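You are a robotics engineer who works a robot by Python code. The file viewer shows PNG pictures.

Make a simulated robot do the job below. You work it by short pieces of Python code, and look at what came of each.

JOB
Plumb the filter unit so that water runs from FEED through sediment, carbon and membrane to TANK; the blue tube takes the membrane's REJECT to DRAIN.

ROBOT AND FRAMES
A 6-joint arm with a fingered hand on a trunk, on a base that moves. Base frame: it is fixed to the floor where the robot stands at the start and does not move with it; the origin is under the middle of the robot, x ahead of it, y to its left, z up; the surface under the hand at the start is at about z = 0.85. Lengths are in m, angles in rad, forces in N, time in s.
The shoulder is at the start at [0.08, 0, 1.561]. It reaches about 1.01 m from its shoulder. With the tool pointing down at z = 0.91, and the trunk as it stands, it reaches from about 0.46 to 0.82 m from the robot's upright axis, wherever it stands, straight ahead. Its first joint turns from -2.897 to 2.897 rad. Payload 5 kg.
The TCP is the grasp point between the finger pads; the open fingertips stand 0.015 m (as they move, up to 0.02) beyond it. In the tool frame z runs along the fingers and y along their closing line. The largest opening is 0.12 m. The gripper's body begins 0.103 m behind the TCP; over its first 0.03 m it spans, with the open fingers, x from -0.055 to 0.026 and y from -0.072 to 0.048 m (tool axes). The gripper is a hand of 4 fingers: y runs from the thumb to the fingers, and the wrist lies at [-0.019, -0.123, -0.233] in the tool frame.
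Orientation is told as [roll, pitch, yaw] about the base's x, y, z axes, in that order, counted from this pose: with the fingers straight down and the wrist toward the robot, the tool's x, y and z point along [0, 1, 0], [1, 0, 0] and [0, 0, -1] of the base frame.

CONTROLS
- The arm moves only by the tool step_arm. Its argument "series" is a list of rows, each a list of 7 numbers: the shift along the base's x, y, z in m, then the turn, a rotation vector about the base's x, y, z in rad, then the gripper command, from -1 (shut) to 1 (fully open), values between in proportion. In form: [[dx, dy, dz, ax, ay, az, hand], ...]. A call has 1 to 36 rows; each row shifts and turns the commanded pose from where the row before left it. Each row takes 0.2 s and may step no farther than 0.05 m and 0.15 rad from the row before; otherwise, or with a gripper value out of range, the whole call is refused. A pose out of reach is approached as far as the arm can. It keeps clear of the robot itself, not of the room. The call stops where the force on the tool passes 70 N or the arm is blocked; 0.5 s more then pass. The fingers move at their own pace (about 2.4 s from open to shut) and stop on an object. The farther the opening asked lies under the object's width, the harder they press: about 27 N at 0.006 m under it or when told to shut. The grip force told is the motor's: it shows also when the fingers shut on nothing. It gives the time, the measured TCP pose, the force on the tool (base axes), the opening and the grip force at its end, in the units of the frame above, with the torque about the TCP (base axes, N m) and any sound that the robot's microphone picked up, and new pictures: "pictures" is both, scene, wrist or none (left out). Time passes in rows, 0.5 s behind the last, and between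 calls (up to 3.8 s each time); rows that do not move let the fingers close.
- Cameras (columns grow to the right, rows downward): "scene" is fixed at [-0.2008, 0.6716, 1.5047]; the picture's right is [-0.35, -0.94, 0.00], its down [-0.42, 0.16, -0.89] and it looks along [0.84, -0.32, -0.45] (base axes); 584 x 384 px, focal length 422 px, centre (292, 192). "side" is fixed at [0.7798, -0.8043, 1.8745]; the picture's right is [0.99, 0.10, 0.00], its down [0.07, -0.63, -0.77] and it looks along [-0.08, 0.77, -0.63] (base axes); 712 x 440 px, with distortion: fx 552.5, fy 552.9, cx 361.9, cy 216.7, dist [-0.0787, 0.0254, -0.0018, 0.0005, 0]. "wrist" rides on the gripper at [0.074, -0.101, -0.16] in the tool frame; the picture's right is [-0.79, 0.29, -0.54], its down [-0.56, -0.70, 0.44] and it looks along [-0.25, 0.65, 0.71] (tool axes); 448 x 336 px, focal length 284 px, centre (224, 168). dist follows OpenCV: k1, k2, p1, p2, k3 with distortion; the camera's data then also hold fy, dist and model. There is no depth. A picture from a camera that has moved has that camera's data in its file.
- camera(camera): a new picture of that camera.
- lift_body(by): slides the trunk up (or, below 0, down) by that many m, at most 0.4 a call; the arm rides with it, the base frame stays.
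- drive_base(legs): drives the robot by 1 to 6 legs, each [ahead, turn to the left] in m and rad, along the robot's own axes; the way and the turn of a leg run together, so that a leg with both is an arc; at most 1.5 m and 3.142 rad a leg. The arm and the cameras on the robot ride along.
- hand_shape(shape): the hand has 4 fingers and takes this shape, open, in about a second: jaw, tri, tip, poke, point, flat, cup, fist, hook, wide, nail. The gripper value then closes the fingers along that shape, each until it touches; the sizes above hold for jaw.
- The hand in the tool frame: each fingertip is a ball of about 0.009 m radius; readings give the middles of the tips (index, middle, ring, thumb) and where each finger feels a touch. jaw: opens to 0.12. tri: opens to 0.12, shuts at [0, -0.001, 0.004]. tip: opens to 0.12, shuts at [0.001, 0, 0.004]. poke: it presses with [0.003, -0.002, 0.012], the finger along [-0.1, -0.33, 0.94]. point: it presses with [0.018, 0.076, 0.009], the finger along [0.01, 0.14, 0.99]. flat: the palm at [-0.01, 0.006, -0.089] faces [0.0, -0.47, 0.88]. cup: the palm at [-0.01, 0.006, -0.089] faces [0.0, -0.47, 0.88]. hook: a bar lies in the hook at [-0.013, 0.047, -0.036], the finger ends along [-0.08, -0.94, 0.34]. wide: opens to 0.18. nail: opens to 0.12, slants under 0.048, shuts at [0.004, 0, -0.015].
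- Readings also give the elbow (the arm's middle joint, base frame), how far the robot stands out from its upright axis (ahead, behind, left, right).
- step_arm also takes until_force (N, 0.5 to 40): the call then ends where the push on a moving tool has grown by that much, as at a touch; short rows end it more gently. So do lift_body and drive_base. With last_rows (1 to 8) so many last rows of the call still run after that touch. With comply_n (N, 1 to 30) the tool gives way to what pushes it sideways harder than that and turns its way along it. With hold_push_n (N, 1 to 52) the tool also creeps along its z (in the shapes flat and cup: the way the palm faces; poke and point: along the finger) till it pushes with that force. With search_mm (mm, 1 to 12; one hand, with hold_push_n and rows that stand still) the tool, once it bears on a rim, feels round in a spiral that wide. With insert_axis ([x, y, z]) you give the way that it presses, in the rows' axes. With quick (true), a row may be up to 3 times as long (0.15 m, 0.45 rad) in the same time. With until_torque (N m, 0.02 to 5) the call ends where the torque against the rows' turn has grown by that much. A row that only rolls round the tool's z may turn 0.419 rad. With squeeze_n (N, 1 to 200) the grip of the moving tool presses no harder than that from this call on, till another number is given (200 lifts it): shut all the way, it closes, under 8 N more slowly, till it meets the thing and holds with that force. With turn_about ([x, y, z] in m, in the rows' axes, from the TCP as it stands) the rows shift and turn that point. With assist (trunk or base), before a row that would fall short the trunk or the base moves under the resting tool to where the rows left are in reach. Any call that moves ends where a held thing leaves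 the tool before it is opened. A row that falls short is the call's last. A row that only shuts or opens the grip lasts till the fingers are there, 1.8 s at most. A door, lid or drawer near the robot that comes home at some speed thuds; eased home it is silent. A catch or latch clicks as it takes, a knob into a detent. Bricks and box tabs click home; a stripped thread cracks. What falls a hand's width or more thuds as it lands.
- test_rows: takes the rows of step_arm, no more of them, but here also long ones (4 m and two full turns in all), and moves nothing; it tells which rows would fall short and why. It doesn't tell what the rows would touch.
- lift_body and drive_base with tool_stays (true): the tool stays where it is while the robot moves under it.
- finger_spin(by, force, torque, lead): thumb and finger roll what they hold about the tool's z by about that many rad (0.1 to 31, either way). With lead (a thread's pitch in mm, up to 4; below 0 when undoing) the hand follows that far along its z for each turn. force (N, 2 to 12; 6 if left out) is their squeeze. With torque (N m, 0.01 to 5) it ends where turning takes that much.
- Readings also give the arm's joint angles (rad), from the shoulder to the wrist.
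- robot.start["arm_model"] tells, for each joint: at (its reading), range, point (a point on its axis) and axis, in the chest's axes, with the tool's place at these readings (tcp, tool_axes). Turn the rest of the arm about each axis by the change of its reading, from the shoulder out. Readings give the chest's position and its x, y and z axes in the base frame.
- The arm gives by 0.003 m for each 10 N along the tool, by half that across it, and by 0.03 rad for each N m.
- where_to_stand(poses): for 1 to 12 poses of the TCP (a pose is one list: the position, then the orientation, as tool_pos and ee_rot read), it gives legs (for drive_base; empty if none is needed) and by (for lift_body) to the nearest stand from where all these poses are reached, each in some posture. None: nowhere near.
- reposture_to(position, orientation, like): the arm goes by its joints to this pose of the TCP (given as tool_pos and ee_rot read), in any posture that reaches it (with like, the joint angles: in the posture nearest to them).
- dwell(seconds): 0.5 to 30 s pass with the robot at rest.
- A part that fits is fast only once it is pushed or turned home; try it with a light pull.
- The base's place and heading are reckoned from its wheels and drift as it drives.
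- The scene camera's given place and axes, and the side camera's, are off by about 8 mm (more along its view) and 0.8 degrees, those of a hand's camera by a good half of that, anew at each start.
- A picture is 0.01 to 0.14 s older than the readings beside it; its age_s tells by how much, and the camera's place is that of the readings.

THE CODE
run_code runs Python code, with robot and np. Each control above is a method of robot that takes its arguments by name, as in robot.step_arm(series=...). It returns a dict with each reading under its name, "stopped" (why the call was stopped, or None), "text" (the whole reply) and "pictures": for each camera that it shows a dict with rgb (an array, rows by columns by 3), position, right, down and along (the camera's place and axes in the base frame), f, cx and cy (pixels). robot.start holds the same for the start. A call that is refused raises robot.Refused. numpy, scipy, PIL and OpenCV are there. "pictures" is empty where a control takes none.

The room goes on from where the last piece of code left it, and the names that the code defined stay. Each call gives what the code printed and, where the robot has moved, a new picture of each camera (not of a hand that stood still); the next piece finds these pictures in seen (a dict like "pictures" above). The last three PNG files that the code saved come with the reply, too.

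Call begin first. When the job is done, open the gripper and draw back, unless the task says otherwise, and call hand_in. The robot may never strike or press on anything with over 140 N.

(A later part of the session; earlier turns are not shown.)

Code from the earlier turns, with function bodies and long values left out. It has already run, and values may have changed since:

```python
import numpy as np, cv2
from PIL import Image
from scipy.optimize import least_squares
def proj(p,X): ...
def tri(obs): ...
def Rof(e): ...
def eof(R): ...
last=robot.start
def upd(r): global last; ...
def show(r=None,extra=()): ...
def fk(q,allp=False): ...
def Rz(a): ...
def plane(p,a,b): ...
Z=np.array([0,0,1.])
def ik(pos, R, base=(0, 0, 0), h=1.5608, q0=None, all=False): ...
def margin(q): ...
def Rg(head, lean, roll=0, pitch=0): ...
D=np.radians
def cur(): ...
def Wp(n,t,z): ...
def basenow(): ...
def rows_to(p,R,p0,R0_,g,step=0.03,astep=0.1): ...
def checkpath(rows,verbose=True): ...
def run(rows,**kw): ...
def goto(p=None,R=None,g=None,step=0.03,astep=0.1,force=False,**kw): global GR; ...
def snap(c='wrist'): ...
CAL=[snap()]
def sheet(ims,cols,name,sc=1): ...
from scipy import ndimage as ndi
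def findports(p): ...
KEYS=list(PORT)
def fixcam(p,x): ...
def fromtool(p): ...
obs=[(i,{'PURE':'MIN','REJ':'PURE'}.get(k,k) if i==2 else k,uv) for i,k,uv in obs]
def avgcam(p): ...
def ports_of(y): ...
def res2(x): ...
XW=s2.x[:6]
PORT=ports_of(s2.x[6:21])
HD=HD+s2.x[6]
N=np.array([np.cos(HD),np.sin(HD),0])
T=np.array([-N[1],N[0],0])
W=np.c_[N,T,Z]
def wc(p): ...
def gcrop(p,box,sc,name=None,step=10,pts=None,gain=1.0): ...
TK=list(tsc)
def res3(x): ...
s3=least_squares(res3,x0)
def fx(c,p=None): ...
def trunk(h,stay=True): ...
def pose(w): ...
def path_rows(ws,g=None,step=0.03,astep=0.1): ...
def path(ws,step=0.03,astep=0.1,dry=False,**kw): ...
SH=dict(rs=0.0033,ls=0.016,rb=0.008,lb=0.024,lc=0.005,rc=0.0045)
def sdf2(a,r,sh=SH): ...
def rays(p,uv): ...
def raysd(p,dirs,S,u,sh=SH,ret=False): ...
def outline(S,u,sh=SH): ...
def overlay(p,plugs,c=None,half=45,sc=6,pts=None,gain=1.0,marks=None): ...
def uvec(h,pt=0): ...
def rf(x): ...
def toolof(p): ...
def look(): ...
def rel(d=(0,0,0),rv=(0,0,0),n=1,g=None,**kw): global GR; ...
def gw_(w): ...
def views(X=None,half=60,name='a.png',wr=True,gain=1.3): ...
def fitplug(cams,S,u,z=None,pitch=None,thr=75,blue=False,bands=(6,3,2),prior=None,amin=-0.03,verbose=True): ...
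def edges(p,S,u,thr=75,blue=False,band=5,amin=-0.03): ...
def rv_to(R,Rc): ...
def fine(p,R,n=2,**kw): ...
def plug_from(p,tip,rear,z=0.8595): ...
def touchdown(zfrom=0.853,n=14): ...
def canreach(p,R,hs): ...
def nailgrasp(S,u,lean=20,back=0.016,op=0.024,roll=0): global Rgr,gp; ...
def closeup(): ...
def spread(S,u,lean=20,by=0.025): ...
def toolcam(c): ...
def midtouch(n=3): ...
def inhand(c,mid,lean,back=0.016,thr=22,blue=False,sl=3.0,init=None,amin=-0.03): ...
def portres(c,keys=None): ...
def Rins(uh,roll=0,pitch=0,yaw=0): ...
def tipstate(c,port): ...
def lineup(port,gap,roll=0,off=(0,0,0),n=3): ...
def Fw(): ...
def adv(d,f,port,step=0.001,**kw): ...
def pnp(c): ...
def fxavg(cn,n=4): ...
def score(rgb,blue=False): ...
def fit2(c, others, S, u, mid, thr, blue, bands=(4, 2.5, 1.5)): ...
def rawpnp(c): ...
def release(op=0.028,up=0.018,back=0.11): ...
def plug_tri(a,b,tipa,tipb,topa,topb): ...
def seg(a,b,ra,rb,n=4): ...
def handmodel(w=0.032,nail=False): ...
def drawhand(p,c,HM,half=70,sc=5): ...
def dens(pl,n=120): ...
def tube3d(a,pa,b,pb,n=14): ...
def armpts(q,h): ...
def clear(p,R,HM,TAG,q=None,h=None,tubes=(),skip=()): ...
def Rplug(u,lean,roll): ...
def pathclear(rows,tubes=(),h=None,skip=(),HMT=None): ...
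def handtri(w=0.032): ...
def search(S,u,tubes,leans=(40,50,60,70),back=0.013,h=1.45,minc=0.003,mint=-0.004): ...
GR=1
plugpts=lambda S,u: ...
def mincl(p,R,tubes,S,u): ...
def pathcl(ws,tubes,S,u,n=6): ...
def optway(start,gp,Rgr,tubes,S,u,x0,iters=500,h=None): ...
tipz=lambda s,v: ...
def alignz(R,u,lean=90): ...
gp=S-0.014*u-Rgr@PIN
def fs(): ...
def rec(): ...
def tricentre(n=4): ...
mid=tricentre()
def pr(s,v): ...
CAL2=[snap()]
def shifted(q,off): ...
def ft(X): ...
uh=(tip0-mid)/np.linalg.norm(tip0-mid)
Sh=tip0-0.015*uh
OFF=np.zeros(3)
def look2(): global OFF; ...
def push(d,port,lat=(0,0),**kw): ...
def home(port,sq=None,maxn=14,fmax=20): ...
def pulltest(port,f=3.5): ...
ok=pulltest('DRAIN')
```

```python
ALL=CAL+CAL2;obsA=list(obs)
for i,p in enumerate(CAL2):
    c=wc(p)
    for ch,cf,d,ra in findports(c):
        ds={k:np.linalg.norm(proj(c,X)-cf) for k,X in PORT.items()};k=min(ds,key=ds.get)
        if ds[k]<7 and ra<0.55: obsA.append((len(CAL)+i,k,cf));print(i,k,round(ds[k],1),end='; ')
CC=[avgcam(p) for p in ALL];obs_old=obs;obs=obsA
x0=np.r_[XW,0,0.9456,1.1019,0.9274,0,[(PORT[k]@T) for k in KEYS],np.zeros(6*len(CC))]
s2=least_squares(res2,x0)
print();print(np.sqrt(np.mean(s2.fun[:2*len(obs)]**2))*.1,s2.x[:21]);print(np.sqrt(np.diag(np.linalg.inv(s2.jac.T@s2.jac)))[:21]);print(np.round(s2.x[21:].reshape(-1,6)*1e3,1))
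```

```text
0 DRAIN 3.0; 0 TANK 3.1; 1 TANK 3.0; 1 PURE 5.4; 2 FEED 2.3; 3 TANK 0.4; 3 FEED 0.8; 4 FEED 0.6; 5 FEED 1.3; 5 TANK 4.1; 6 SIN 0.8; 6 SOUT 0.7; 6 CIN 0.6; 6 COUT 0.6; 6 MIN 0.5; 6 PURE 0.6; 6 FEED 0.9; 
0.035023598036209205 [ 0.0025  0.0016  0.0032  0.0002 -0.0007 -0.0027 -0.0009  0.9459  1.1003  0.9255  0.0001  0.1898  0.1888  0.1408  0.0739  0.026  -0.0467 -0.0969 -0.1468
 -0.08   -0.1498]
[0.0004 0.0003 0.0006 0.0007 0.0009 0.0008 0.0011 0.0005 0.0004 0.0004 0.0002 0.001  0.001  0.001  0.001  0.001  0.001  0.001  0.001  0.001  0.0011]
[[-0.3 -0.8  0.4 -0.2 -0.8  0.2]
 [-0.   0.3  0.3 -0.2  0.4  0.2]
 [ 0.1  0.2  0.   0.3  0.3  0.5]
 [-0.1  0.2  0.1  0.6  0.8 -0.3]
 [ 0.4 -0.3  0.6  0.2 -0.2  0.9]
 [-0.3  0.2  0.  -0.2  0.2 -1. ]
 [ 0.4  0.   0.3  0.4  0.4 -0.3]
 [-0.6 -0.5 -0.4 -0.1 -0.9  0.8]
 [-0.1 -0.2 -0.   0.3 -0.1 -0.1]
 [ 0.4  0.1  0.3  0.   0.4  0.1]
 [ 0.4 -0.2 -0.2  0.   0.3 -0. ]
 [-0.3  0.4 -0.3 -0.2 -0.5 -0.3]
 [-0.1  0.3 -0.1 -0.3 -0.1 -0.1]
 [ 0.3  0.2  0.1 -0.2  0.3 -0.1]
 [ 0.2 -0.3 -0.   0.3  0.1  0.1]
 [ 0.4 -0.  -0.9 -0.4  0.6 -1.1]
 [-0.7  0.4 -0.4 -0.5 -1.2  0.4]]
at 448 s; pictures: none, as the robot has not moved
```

```python
XW=s2.x[:6];PORT=ports_of(s2.x[6:21]);HD=HD+s2.x[6]
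N=np.array([np.cos(HD),np.sin(HD),0]);T=np.array([-N[1],N[0],0]);W=np.c_[N,T,Z];OFF=np.zeros(3)
s3=least_squares(lambda x:np.r_[res3(x),(x[12]-0.8575)/0.0007],s3.x);print(np.sqrt(np.mean(s3.fun**2)),s3.x[:13])
XS={'scene':s3.x[:6],'side':s3.x[6:12]}
TIP={k:np.r_[xy,s3.x[12]] for k,xy in zip(TK,s3.x[13:].reshape(-1,2))}
ZP=0.8576
sc_,sd_=fxavg('scene'),fxavg('side')
def tubefit(cams,polys,A,B,n=7,L=0.27):
    # spline through n control points, ends fixed, fitted to hand-picked image polylines
    from scipy.interpolate import CubicSpline
    P2=[dens(pl,40) for pl in polys];t=np.linspace(0,1,n);tt=np.linspace(0,1,80)
    X0=np.array([tri([(c,dens(pl,n)[i]) for c,pl in zip(cams,polys)])[0] for i in range(1,n-1)])
    def curve(x): return CubicSpline(t,np.vstack([A,x.reshape(-1,3),B]))(tt)
    def f(x):
        C=curve(x);r=[]
        for c,pl in zip(cams,P2):
            uv=dens(proj(c,C),400);r.append(np.linalg.norm(pl[:,None]-uv[None],axis=2).min(1))
        sl=np.linalg.norm(np.diff(C,axis=0),axis=1)
        return np.r_[np.concatenate(r),(sl-sl.mean())/0.001]
    s=least_squares(f,X0.ravel(),x_scale=0.002,diff_step=2e-4);C=curve(s.x)
    print('len %.3f rms %.2f'%(np.linalg.norm(np.diff(C,axis=0),axis=1).sum(),np.sqrt(np.mean(s.fun**2))));return C
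BLUE=tubefit([sc_,sd_],[[(281,131.5),(285.5,136),(287.5,143),(286.5,152),(283,160),(279,165),(276,166),(281,166.5),(285.5,171),(286,178),(282,184.5)],[(454,194.5),(440,197),(427,200),(421.5,204),(423,208),(433,213),(441,219),(444,228),(445,240),(448,251)]],PORT['REJ']-0.028*N,PORT['DRAIN']-0.028*N)
print((BLUE@W)[::6])
```

```text
0.3967406699932362 [ 0.0047  0.0014 -0.01   -0.0101  0.0219  0.0165 -0.008  -0.0019  0.0023  0.0072  0.0091  0.0111  0.8579]
len 0.282 rms 0.30
[[ 0.9179 -0.1468  1.1003]
 [ 0.8984 -0.1394  1.0968]
 [ 0.8799 -0.1293  1.0891]
 [ 0.8655 -0.1174  1.0775]
 [ 0.8581 -0.1047  1.0626]
 [ 0.8604 -0.0925  1.0449]
 [ 0.8708 -0.0851  1.0279]
 [ 0.8844 -0.0888  1.017 ]
 [ 0.8969 -0.1037  1.0119]
 [ 0.9044 -0.1218  1.0049]
 [ 0.906  -0.137   0.9909]
 [ 0.9053 -0.1476  0.9718]
 [ 0.907  -0.1525  0.9502]
 [ 0.9156 -0.1508  0.9289]]
at 448 s; pictures: none, as the robot has not moved
```

```python
path([(0.75,0.0,0.97,20,20)])
upd(robot.hand_shape(shape='nail'));GR=1
rel(n=1,g=gw_(0.025))
HM,TAG=handmodel(0.012,nail=True);HM[TAG=='cam',3]*=0.8
trunk(1.48)
S,u=plug_from(fx('side'),(398.5,296.3),(384.5,303),z=ZP);print(S@W,np.degrees(np.arctan2(u@T,u@N)))
def lookplug(S,u,lean=20,thr=85,blue=False):
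    hd=np.arctan2(u[1],u[0]);R=Rg(hd,D(lean))
    rows=path_rows([(S-0.042*u+[0,0,0.07],R),(S-0.042*u+[0,0,0.03],R)],step=0.025)
    if not pathclear(rows): raise Exception('path')
    run(rows);upd(robot.dwell(seconds=0.5));c=look()
    S,u,E=fitplug([c],S,u,z=ZP,pitch=0,thr=thr,blue=blue,bands=(8,4,2))
    Image.fromarray(overlay(c,[(S,u)],pts=E[0],half=70,sc=6,gain=1.2)).save('a.png');return S,u
S,u=lookplug(S,u)
```

```text
path margin 0.27 jump 0.08 q [-0.2   0.18  2.04 -0.6  -1.74  1.29]
[ 0.7507 -0.1974  0.8576] 12.2842535498501
  rows 11 env 0.041 table:th@10 tube 9.000  margin 0.49 [ 0.29  0.01  1.75 -0.44 -1.19  1.23]
fit n [255] rms 0.19 S [ 0.7518 -0.1983  0.8576] head 15.8 pitch 0.0
at 459 s; pictures: scene, wrist, side, a.png
```

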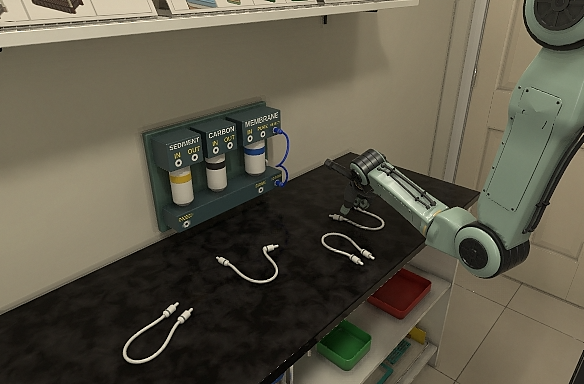

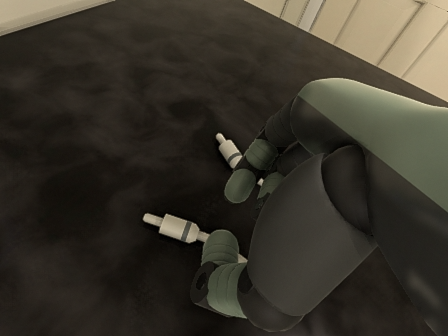

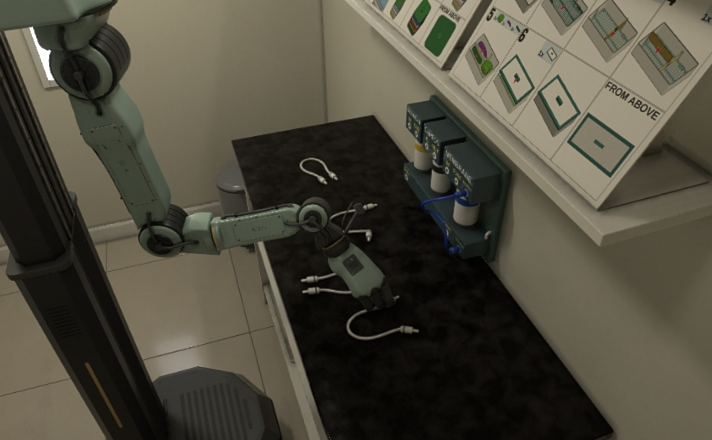

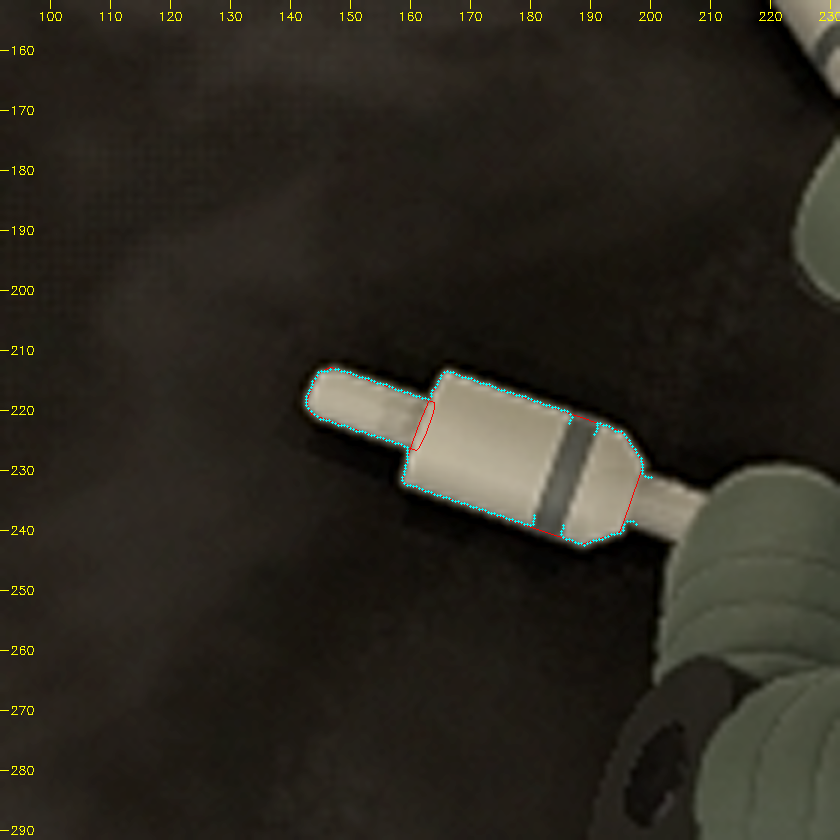

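```python
c=nailgrasp(S,u,back=0.0165)
Image.fromarray(overlay(c,[(S,u)],c=(222,210),half=55,sc=7,gain=1.2)).save('a.png')
if (c['tp']-gp)[2]<0.0045: closeup()
```

```text
err [-0.0037 -0.0017 -0.0002] 0.003
STOPPED stopped in row 11: the force on the tool changed by as much as was asked; the commanded pose now lies on the row's line, as far along as the tool got
err [0.0004 0.001  0.0025] touch [None, None, None, [-0.0023, -0.0144, -0.0056]]
   gf 4.5 w 0.0094 idx [0.0048, 0.0123, -0.0154] mid [-0.0128, -0.0028, -0.067] th [0.0028, -0.0176, -0.0168] touch [[0.0048, 0.0044, -0.0141], None, None, [0.0016, -0.0092, -0.0133]] F [-0.9 -0.2  3.2]
   gf 3.1 w 0.0083 idx [0.0046, 0.0123, -0.0136] mid [-0.011, -0.0044, -0.0632] th [0.0029, -0.0179, -0.0161] touch [[0.0039, 0.0049, -0.0144], None, None, [0.0025, -0.0089, -0.0146]] F [-0.9  0.2 -0.7]
   gf 6.3 w 0.0078 idx [0.0046, 0.0123, -0.0136] mid [-0.0105, -0.0034, -0.0683] th [0.0036, -0.0173, -0.0175] touch [[0.0049, 0.0048, -0.0141], None, None, [0.002, -0.0087, -0.0156]] F [ 0.1  0.  -0.2]
   gf 11.8 w 0.0071 idx [0.0068, 0.0112, -0.014] mid [-0.0107, -0.0026, -0.0698] th [0.0022, -0.0159, -0.0167] touch [[0.0055, 0.005, -0.0139], None, None, [0.0034, -0.0091, -0.0155]] F [ 0.3  0.1 -0.3]
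at 469 s; pictures: scene, wrist, side, a.png, b.png
```

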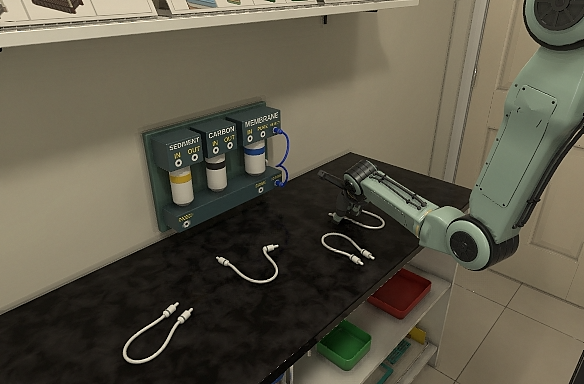

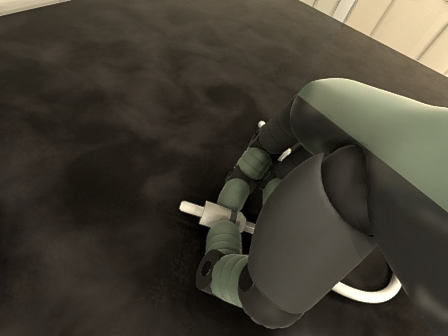

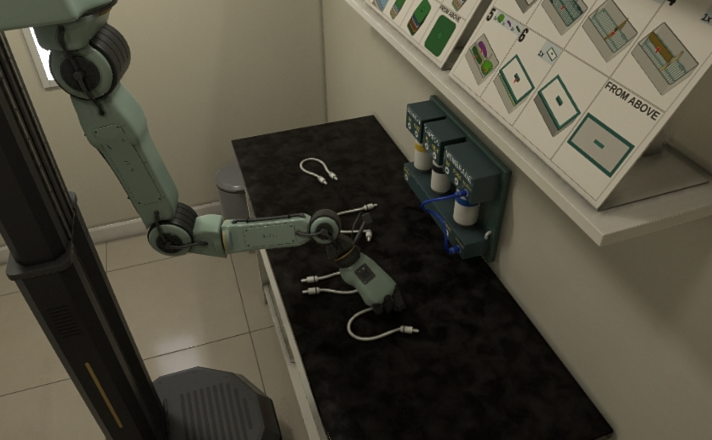

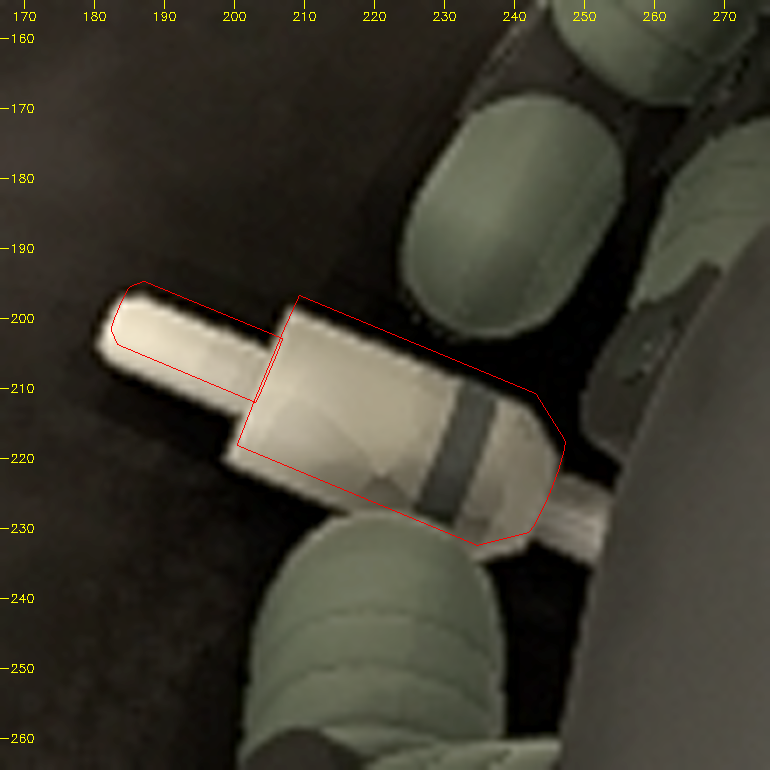

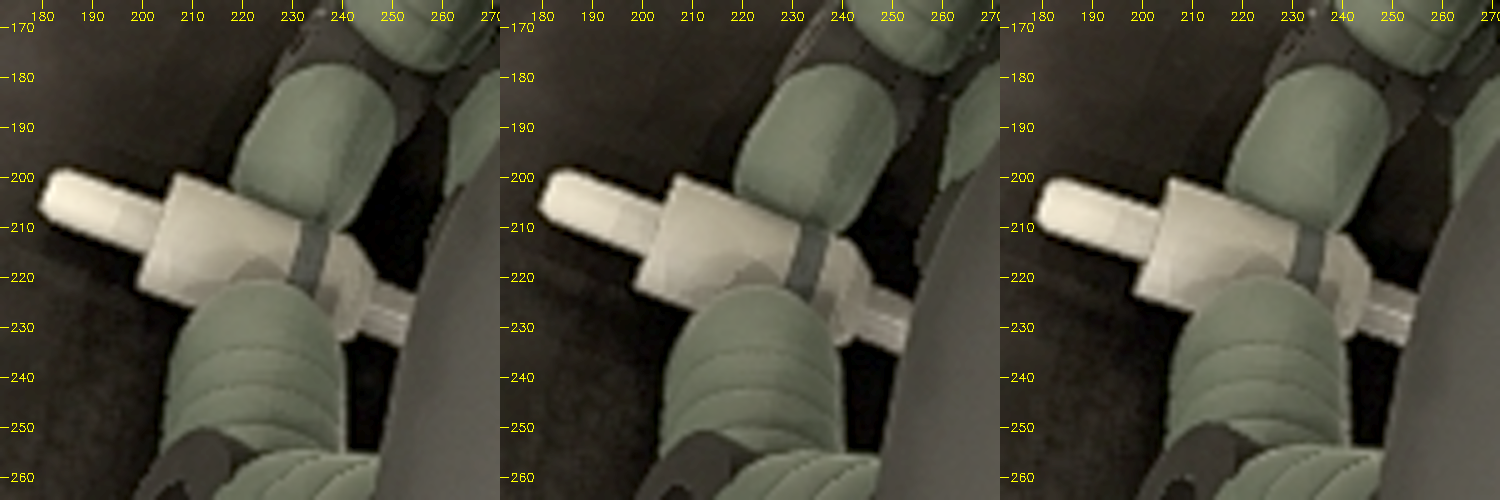

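```python
upd(robot.lift_body(by=0.075));fs()
path([(0.77,-0.2,1.02,10,20),(0.80,-0.19,1.095,0,20),(0.80,-0.19,1.095,-28,20)],step=0.012,astep=0.06);fs()
def measure(lean=18,thr=(75,70),blue=False):
    global Sh,uh,mid
    mid=midtouch();c=look2();sd_=fxavg('side')
    u0=np.array([np.cos(D(lean)),0,np.sin(D(lean))])
    S1,u1,_=inhand(c,mid,lean,thr=thr[0],blue=blue)
    Sh,uh,ims=fit2(c,[sd_],S1,u1,mid,list(thr),blue);sheet(ims,2,'a.png');return c,sd_
c,sd_=measure()
```

```text
gf 12.2 w 0.007 idx [0.0068, 0.0112, -0.014] mid [-0.0107, -0.0026, -0.0698] th [0.0022, -0.0159, -0.0167] touch [[0.0052, 0.0049, -0.0142], None, None, [0.0028, -0.009, -0.0151]] F [-0.4 -0.  -0.2]
  path margin 0.15 jump 0.05 q [ 0.07  0.49  1.48 -0.76 -1.86  1.84]
   gf 12.5 w 0.0071 idx [0.0061, 0.0105, -0.0136] mid [-0.0107, -0.0026, -0.0698] th [0.0045, -0.0155, -0.0174] touch [[0.0046, 0.005, -0.0135], None, None, [0.0034, -0.0092, -0.015]] F [-0.1 -0.6  0.4]
  no ports
in hand S [ 0.0181 -0.0035 -0.0078] lean 21.2 yaw -3.2 back 0.0158 n 228
in hand S [ 0.018  -0.0033 -0.0074] lean 22.4 yaw -2.3 back 0.0158 n [227, 23] off mid [ 0.0004  0.001  -0.0008]
at 479 s; pictures: scene, wrist, side, a.png
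```

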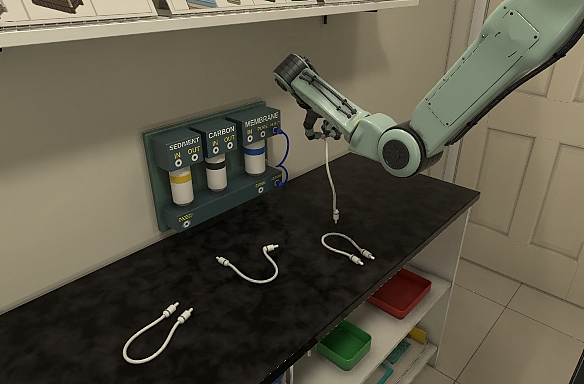

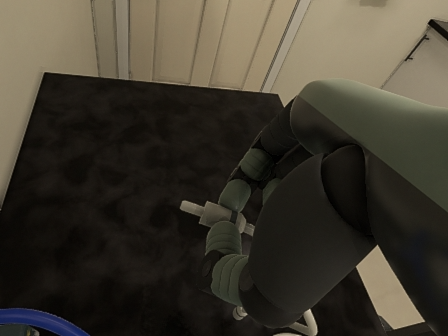

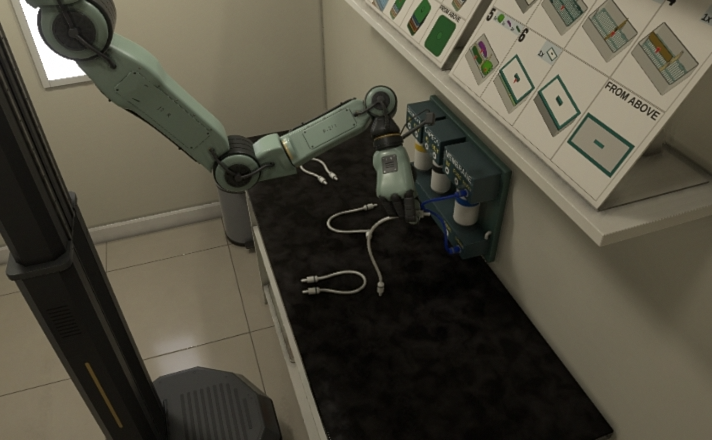

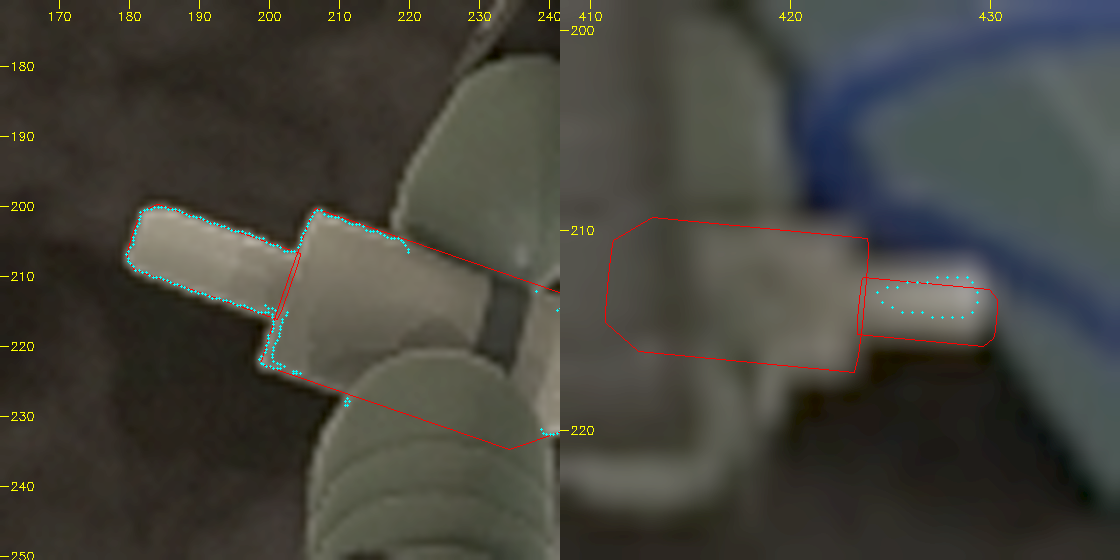

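```python
def stemcentre(q,S,u,blue=False,a0=0.005,a1=0.012):
    img=score(q['rgb'],blue)
    p0,p1=proj(q,S+a0*u),proj(q,S+a1*u);d=(p1-p0)/np.linalg.norm(p1-p0);n=np.array([-d[1],d[0]])
    s=np.linspace(-5,5,101);prof=0
    for t in np.linspace(0,1,6):
        xy=p0+(p1-p0)*t+s[:,None]*n;prof=prof+ndi.map_coordinates(img,[xy[:,1],xy[:,0]],order=3)/6
    k=prof.argmax();L=prof[:k+1].min();Rr=prof[k:].min()
    i=k
    while i>0 and prof[i]>(prof[k]+L)/2: i-=1
    j=k
    while j<100 and prof[j]>(prof[k]+Rr)/2: j+=1
    off=(s[i]+s[j])/2;print('   stem offset px %.2f width %.1f peak %.0f bg %.0f %.0f'%(off,s[j]-s[i],prof[k],L,Rr))
    return (p0+p1)/2+off*n,n,(a0+a1)/2
def fit3(c,others,S,u,mid,thr=62,blue=False):
    qs=[]
    for p in others:
        q=dict(p);q['tp'],q['tR']=c['tp'],c['tR'];qs.append(toolcam(q))
    qw=toolcam(c)
    for it in range(2):
        ms=[stemcentre(q,S,u,blue) for q in qs]
        def pr(s,v):
            d=mid-s;d=d-(d@v)*v;return list(d/0.0004)+[((proj(q,s+a*v)-m)@n)/0.08 for q,(m,n,a) in zip(qs,ms)]
        S,u,E=fitplug([qw],S,u,thr=thr,blue=blue,bands=(2.5,1.5),prior=pr,verbose=False)
    d=mid-S;print('in hand S',S,'lean %.1f yaw %.1f back %.4f'%(np.degrees(np.arctan2(u[2],u[0])),np.degrees(np.arcsin(u[1])),(S-mid)@u),'off mid',np.round(d-(d@u)*u,4))
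    sheet([overlay(qw,[(S,u)],pts=E[0],half=40,sc=7,gain=1.4)]+[overlay(q,[(S,u)],half=14,sc=20,gain=1.6) for q in qs],1+len(qs),'a.png')
    return S,u
Sh,uh=fit3(c,[sd_],Sh,uh,mid)
```

```text
stem offset px -0.70 width 3.2 peak 97 bg 10 5
   stem offset px 0.00 width 3.2 peak 97 bg 10 6
in hand S [ 0.0184 -0.0038 -0.0083] lean 19.6 yaw -4.4 back 0.0159 off mid [ 0.0003  0.001  -0.0007]
at 479 s; pictures: a.png
```

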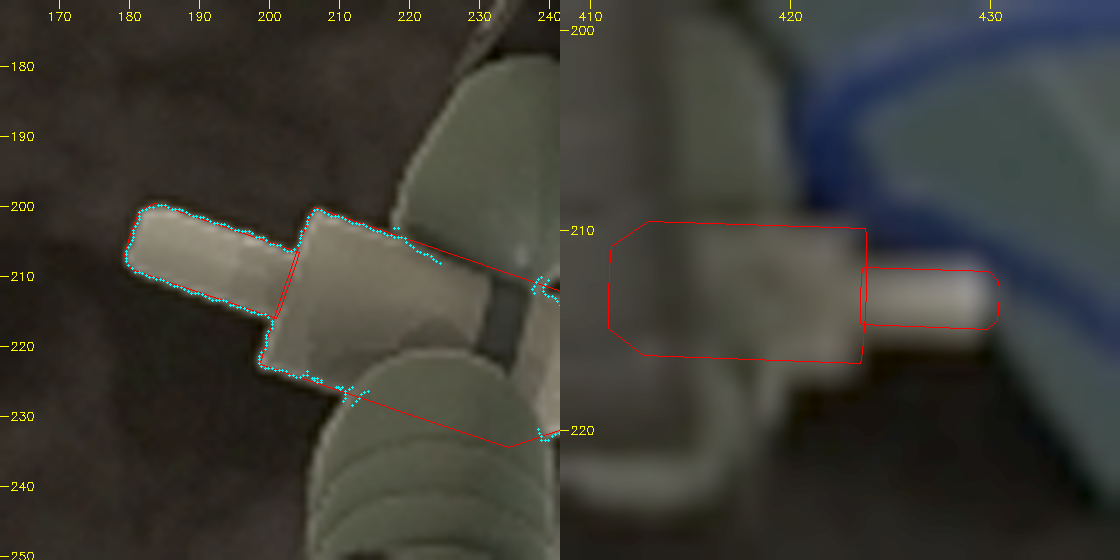

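```python
def plugobs(k): 
    return np.array([PORT[k]-a*N+0.0042*(np.cos(t)*T+np.sin(t)*Z) for a in np.linspace(0,0.026,6) for t in np.linspace(0,6.28,8)])
OBST=[BLUE,plugobs('REJ'),plugobs('DRAIN')]
def approach(port,roll,gaps=(0.075,0.04)):
    R=Rins(uh,roll);tip=Sh+0.015*uh
    p=PORT[port]-gaps[0]*N-R@tip
    rows=path_rows([(p,R)],step=0.012,astep=0.06)
    if not pathclear(rows,OBST): raise Exception('path')
    run(rows);upd(robot.dwell(seconds=0.5))
    pf=PORT[port]+0.015*N-R@tip;print('final clearance',clear(pf,R,HM,TAG,None,None,OBST))
    c=look2();e=tipstate(c,port)
    for g_ in gaps[1:]:
        rel(Wp(-g_-e[0],-e[1],-e[2]),rv_to(R,c['tR']),n=4,until_force=3)
        c=look2();e=tipstate(c,port)
    return c,e,R
c,e,R=approach('PURE',-15);fs()
S=c['tp']+c['tR']@Sh;u=c['tR']@uh
Image.fromarray(overlay(c,[(S,u)],c=(170,200),half=70,sc=6,gain=1.3,marks=proj(c,[PORT['PURE'],PORT['MIN']]))).save('a.png')
```

```text
rows 9 env 0.072 shelf:wrist@0 tube 0.027 idx@8 margin 0.17 [-0.14  0.43  1.43 -0.96 -1.63  1.69]
final clearance ((np.float64(0.0019015639061769184), 'heads:th'), (np.float64(0.010764331976044466), np.str_('idx')))
  pnp ['PURE'] ports off mm [0.6 0.2 0.2] sd [0.6 1.  0.9] res [0. 0.]
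  tip rel port (n,t,z) mm [-75.1   0.3  -0.4] head -0.3 pitch 0.3
  pnp ['PURE', 'MIN'] ports off mm [ 0.4  0.8 -0.2] sd [0.1 0.2 0.2] res [-0.01 -0.    0.01  0.  ]
  tip rel port (n,t,z) mm [-40.7  -2.2  -0.3] head 0.2 pitch -0.1
   gf 11.9 w 0.0065 idx [0.0061, 0.0105, -0.0136] mid [-0.0107, -0.0026, -0.0698] th [0.0026, -0.0159, -0.0161] touch [[0.0032, 0.0047, -0.0136], None, None, [0.0035, -0.0091, -0.0145]] F [ 0.3 -0.3 -1. ]
at 487 s; pictures: scene, wrist, side, a.png
```

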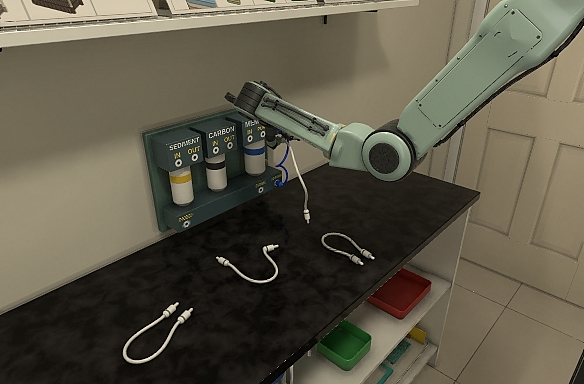

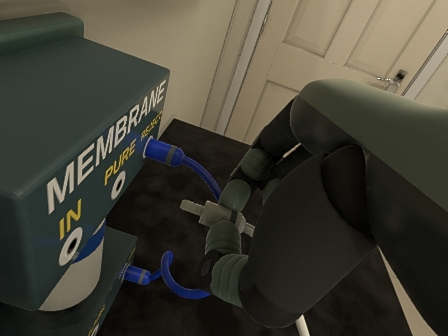

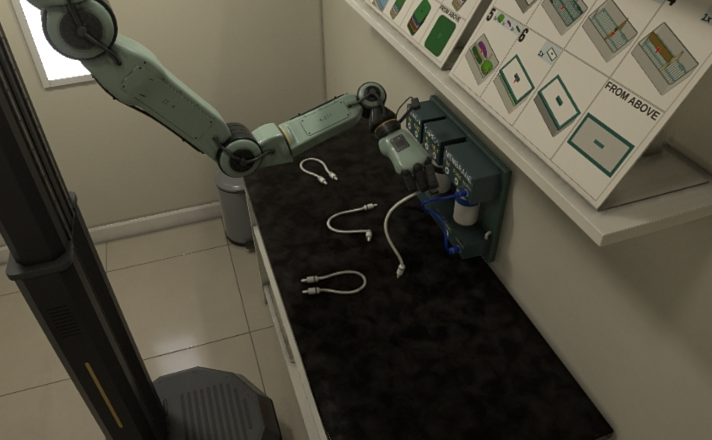

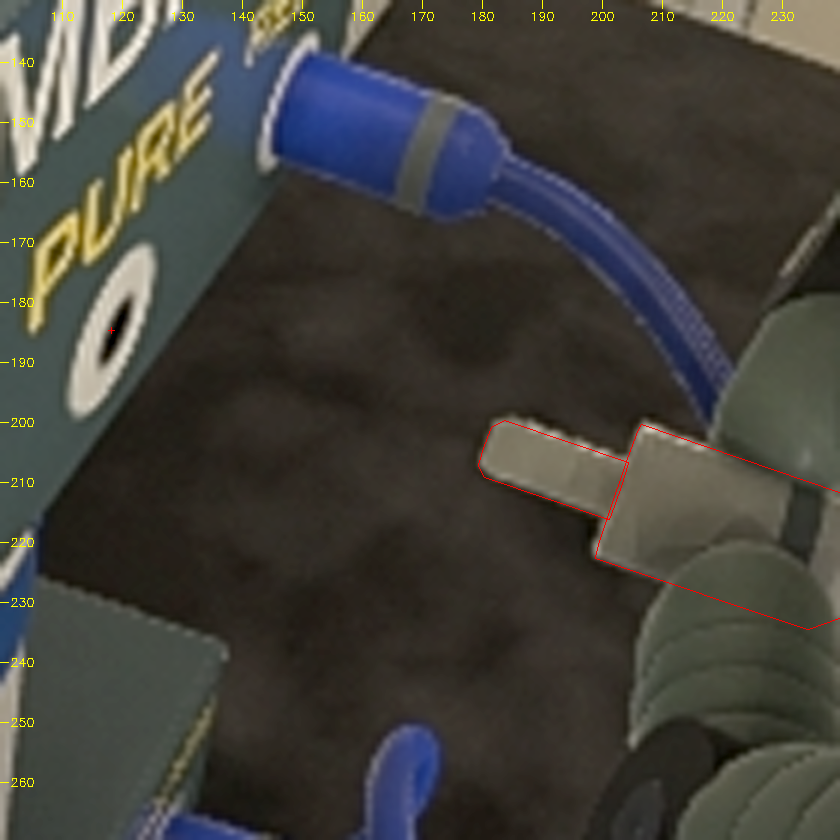

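```python
def closein(port,R,e,gaps=(0.022,0.008),gain=0.8):
    c=look()
    for g_ in gaps:
        rel(Wp(-g_-e[0],-e[1]*gain,-e[2]*gain),n=4,until_force=3)
        if last['stopped']: break
        c=look2();e=tipstate(c,port)
    return c,e
def enter(port,e,gain=0.7):
    rel(Wp(0.002,-e[1]*gain,-e[2]*gain))
    rel(N*0.016,n=16,until_force=2);c=look2();e=tipstate(c,port);fs();return c,e
c,e=closein('PURE',R,e);ims=[overlay(c,[(c['tp']+c['tR']@Sh,c['tR']@uh)],c=(195,205),half=40,sc=7,gain=1.3)]
c,e=enter('PURE',e);ims.append(overlay(c,[(c['tp']+c['tR']@Sh,c['tR']@uh)],c=(195,205),half=40,sc=7,gain=1.3))
sheet(ims,2,'a.png')
```

```text
no ports
  tip rel port (n,t,z) mm [-22.5  -0.2   1.7] head 0.2 pitch -0.1
  no ports
  tip rel port (n,t,z) mm [-5.6 -0.5 -1. ] head 0.3 pitch -0.2
STOPPED stopped in row 11: the force on the tool changed by as much as was asked; the commanded pose now lies on the row's line, as far along as the tool got
  no ports
  tip rel port (n,t,z) mm [3.6 0.9 0.5] head 0.3 pitch -0.1
   gf 16.6 w 0.0065 idx [0.0061, 0.0105, -0.0136] mid [-0.0107, -0.0026, -0.0698] th [0.0029, -0.016, -0.0176] touch [[0.0046, 0.0052, -0.0139], None, None, [0.0032, -0.0086, -0.0155]] F [-0.  -0.5 -0.4]
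at 495 s; pictures: scene, wrist, side, a.png
```

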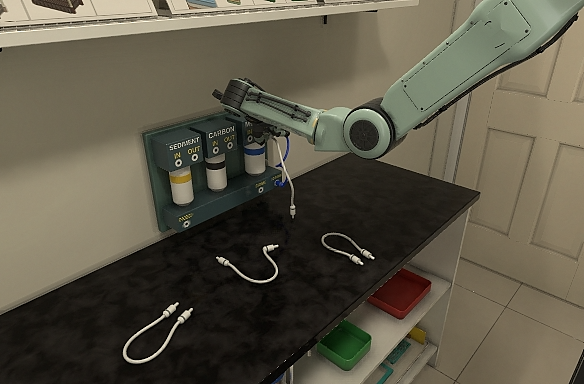

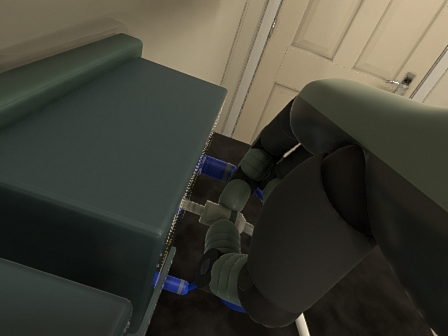

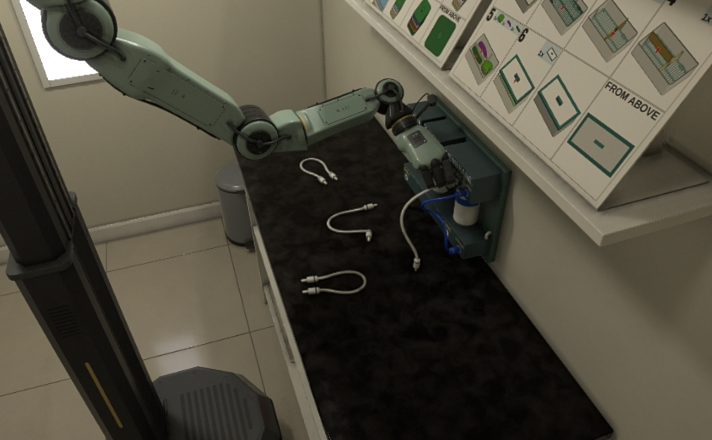

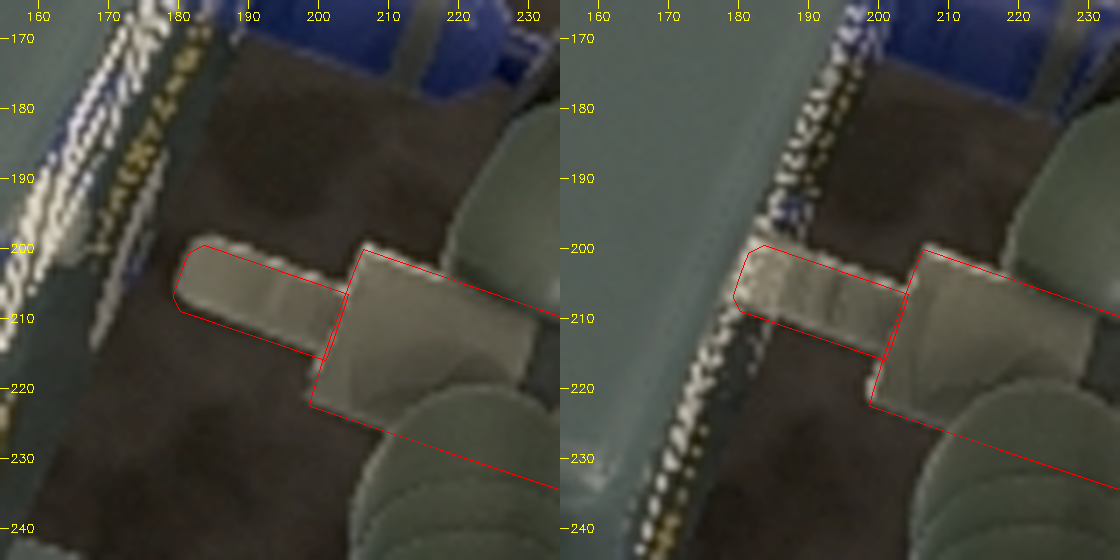

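```python
ok=home('PURE',19);print(ok)
if ok: ok=pulltest('PURE')
c=look();Image.fromarray(overlay(c,[],c=(215,205),half=50,sc=7,gain=1.3)).save('a.png')
```

```text
e [4.4 1.5 1. ] F [-3.3 -0.9 -0.4] gf 18.9 touch [0.0044, 0.0052, -0.0142] None [0.0031, -0.009, -0.0148] []
  e [4.9 0.6 1.7] F [-4.9 -0.9 -0.8] gf 19.2 touch [0.004, 0.006, -0.0145] None [0.0025, -0.0092, -0.0154] []
  e [7.5 1.1 1.5] F [-2.9 -1.1 -0.6] gf 18.7 touch [0.0042, 0.005, -0.0137] None [0.0036, -0.0088, -0.015] []
  e [ 8.8 -0.   1.1] F [-3.9 -0.7 -0.8] gf 18.8 touch [0.0037, 0.0052, -0.0141] None [0.0034, -0.009, -0.0152] []
  e [10.3  0.8  1.1] F [-6.6 -0.8  0.4] gf 19.0 touch [0.0042, 0.0062, -0.0135] None [0.0022, -0.0086, -0.0152] []
  e [10.9 -0.7  1.3] F [-9.7 -1.9  0. ] gf 19.2 touch [0.0063, 0.0049, -0.0134] None [0.0039, -0.0084, -0.0141] []
  e [12.8 -0.6  2. ] F [-12.1  -1.5  -0.1] gf 19.1 touch [0.0078, 0.0055, -0.0123] None [0.0051, -0.0089, -0.0143] []
  e [15.2 -0.3 -0.2] F [-11.2  -0.8   1. ] gf 18.8 touch [0.0069, 0.0048, -0.0119] None [0.0028, -0.0089, -0.0135] ['heard: snap']
  e [15.8 -0.2 -0. ] F [-10.9  -0.9  -0.4] gf 19.2 touch [0.0078, 0.0046, -0.0116] None [0.0037, -0.0087, -0.0139] []
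True
  e [15.   0.2 -0.1] F [-7.  -0.4 -0.7] gf 18.7 touch [0.0084, 0.0054, -0.0126] None [0.0043, -0.0086, -0.0137] []
  e [15.2  1.1  2. ] F [-0.5 -0.8  0.1] gf 16.5 touch [0.0039, 0.0046, -0.0127] None [0.0042, -0.009, -0.0146] []
  e [13.1  0.2  1.2] F [ 3.6 -0.8  0.7] gf 18.7 touch [0.0036, 0.0061, -0.0113] None [0.0052, -0.0086, -0.0135] []
HOLDS
  e [14.6  1.3  1.1] F [0.2 0.8 0.3] gf 10.9 touch [0.0039, 0.0048, -0.0119] None [0.0043, -0.0096, -0.0129] []
at 506 s; pictures: scene, wrist, side, a.png
```

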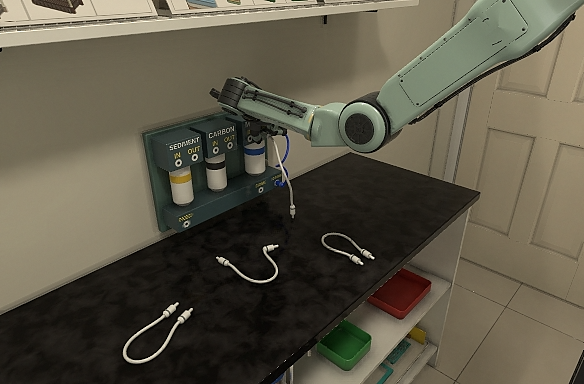

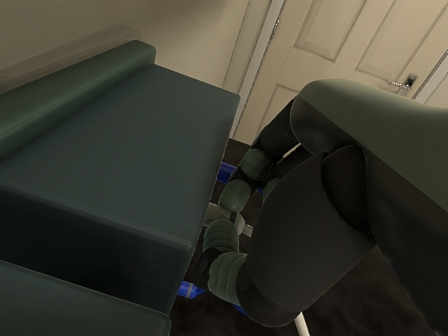

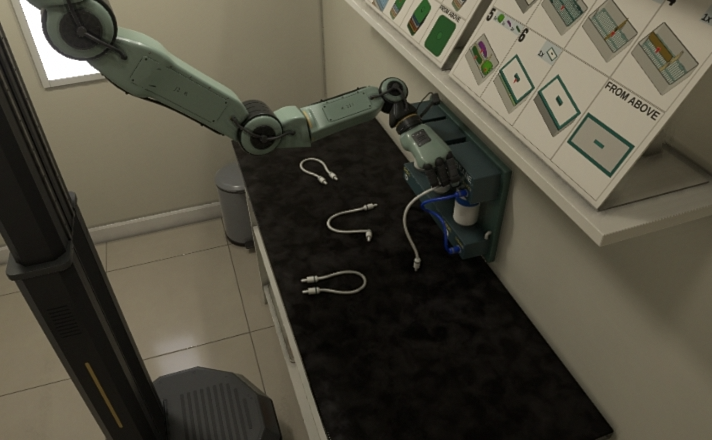

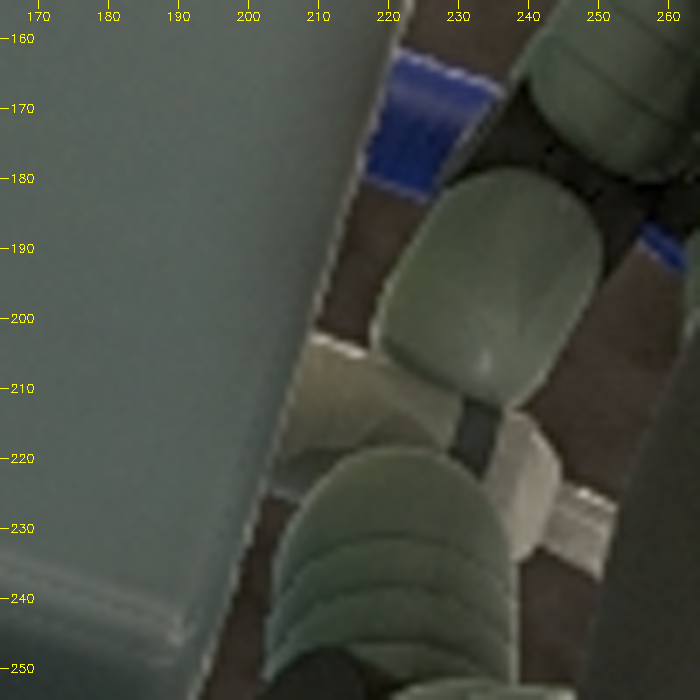

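```python
def release(op=0.023,up=0.022,back=0.11):
    rel(n=2,g=gw_(op));fs()
    p,R=cur();d=-R[:,2];d=d-(d@N)*N;d/=np.linalg.norm(d)
    rel(-N*0.003);rel(-N*0.006+d*up,n=4,until_force=4)
    p,R=cur();goto(p-N*back,R,step=0.015)
def inspect(port):
    upd(robot.dwell(seconds=1));c=look2()
    Image.fromarray(overlay(c,[(PORT[port],N)],half=50,sc=7,gain=1.3)).save('b.png')
release();inspect('PURE')
path([(0.70,-0.02,1.10,10,25)])
upd(robot.dwell(seconds=6))
sc_,sd_=fxavg('scene'),fxavg('side');X=Wp(0.87,-0.1,0.98)
sheet([overlay(sc_,[],c=proj(sc_,X),half=55,sc=8,gain=1.4),overlay(sd_,[],c=proj(sd_,X),half=55,sc=8,gain=1.6)],2,'a.png')
```

```text
gf 0.1 w 0.0243 idx [0.0043, 0.0212, -0.014] mid [-0.0108, -0.0039, -0.0561] th [0.0026, -0.0223, -0.0159] touch [None, None, None, None] F [0.4 0.1 0.2]
  no ports
  path margin 0.29 jump 0.13 q [-0.22  0.03  2.13 -0.67 -1.71  1.52]
at 520 s; pictures: scene, wrist, side, b.png, a.png
```

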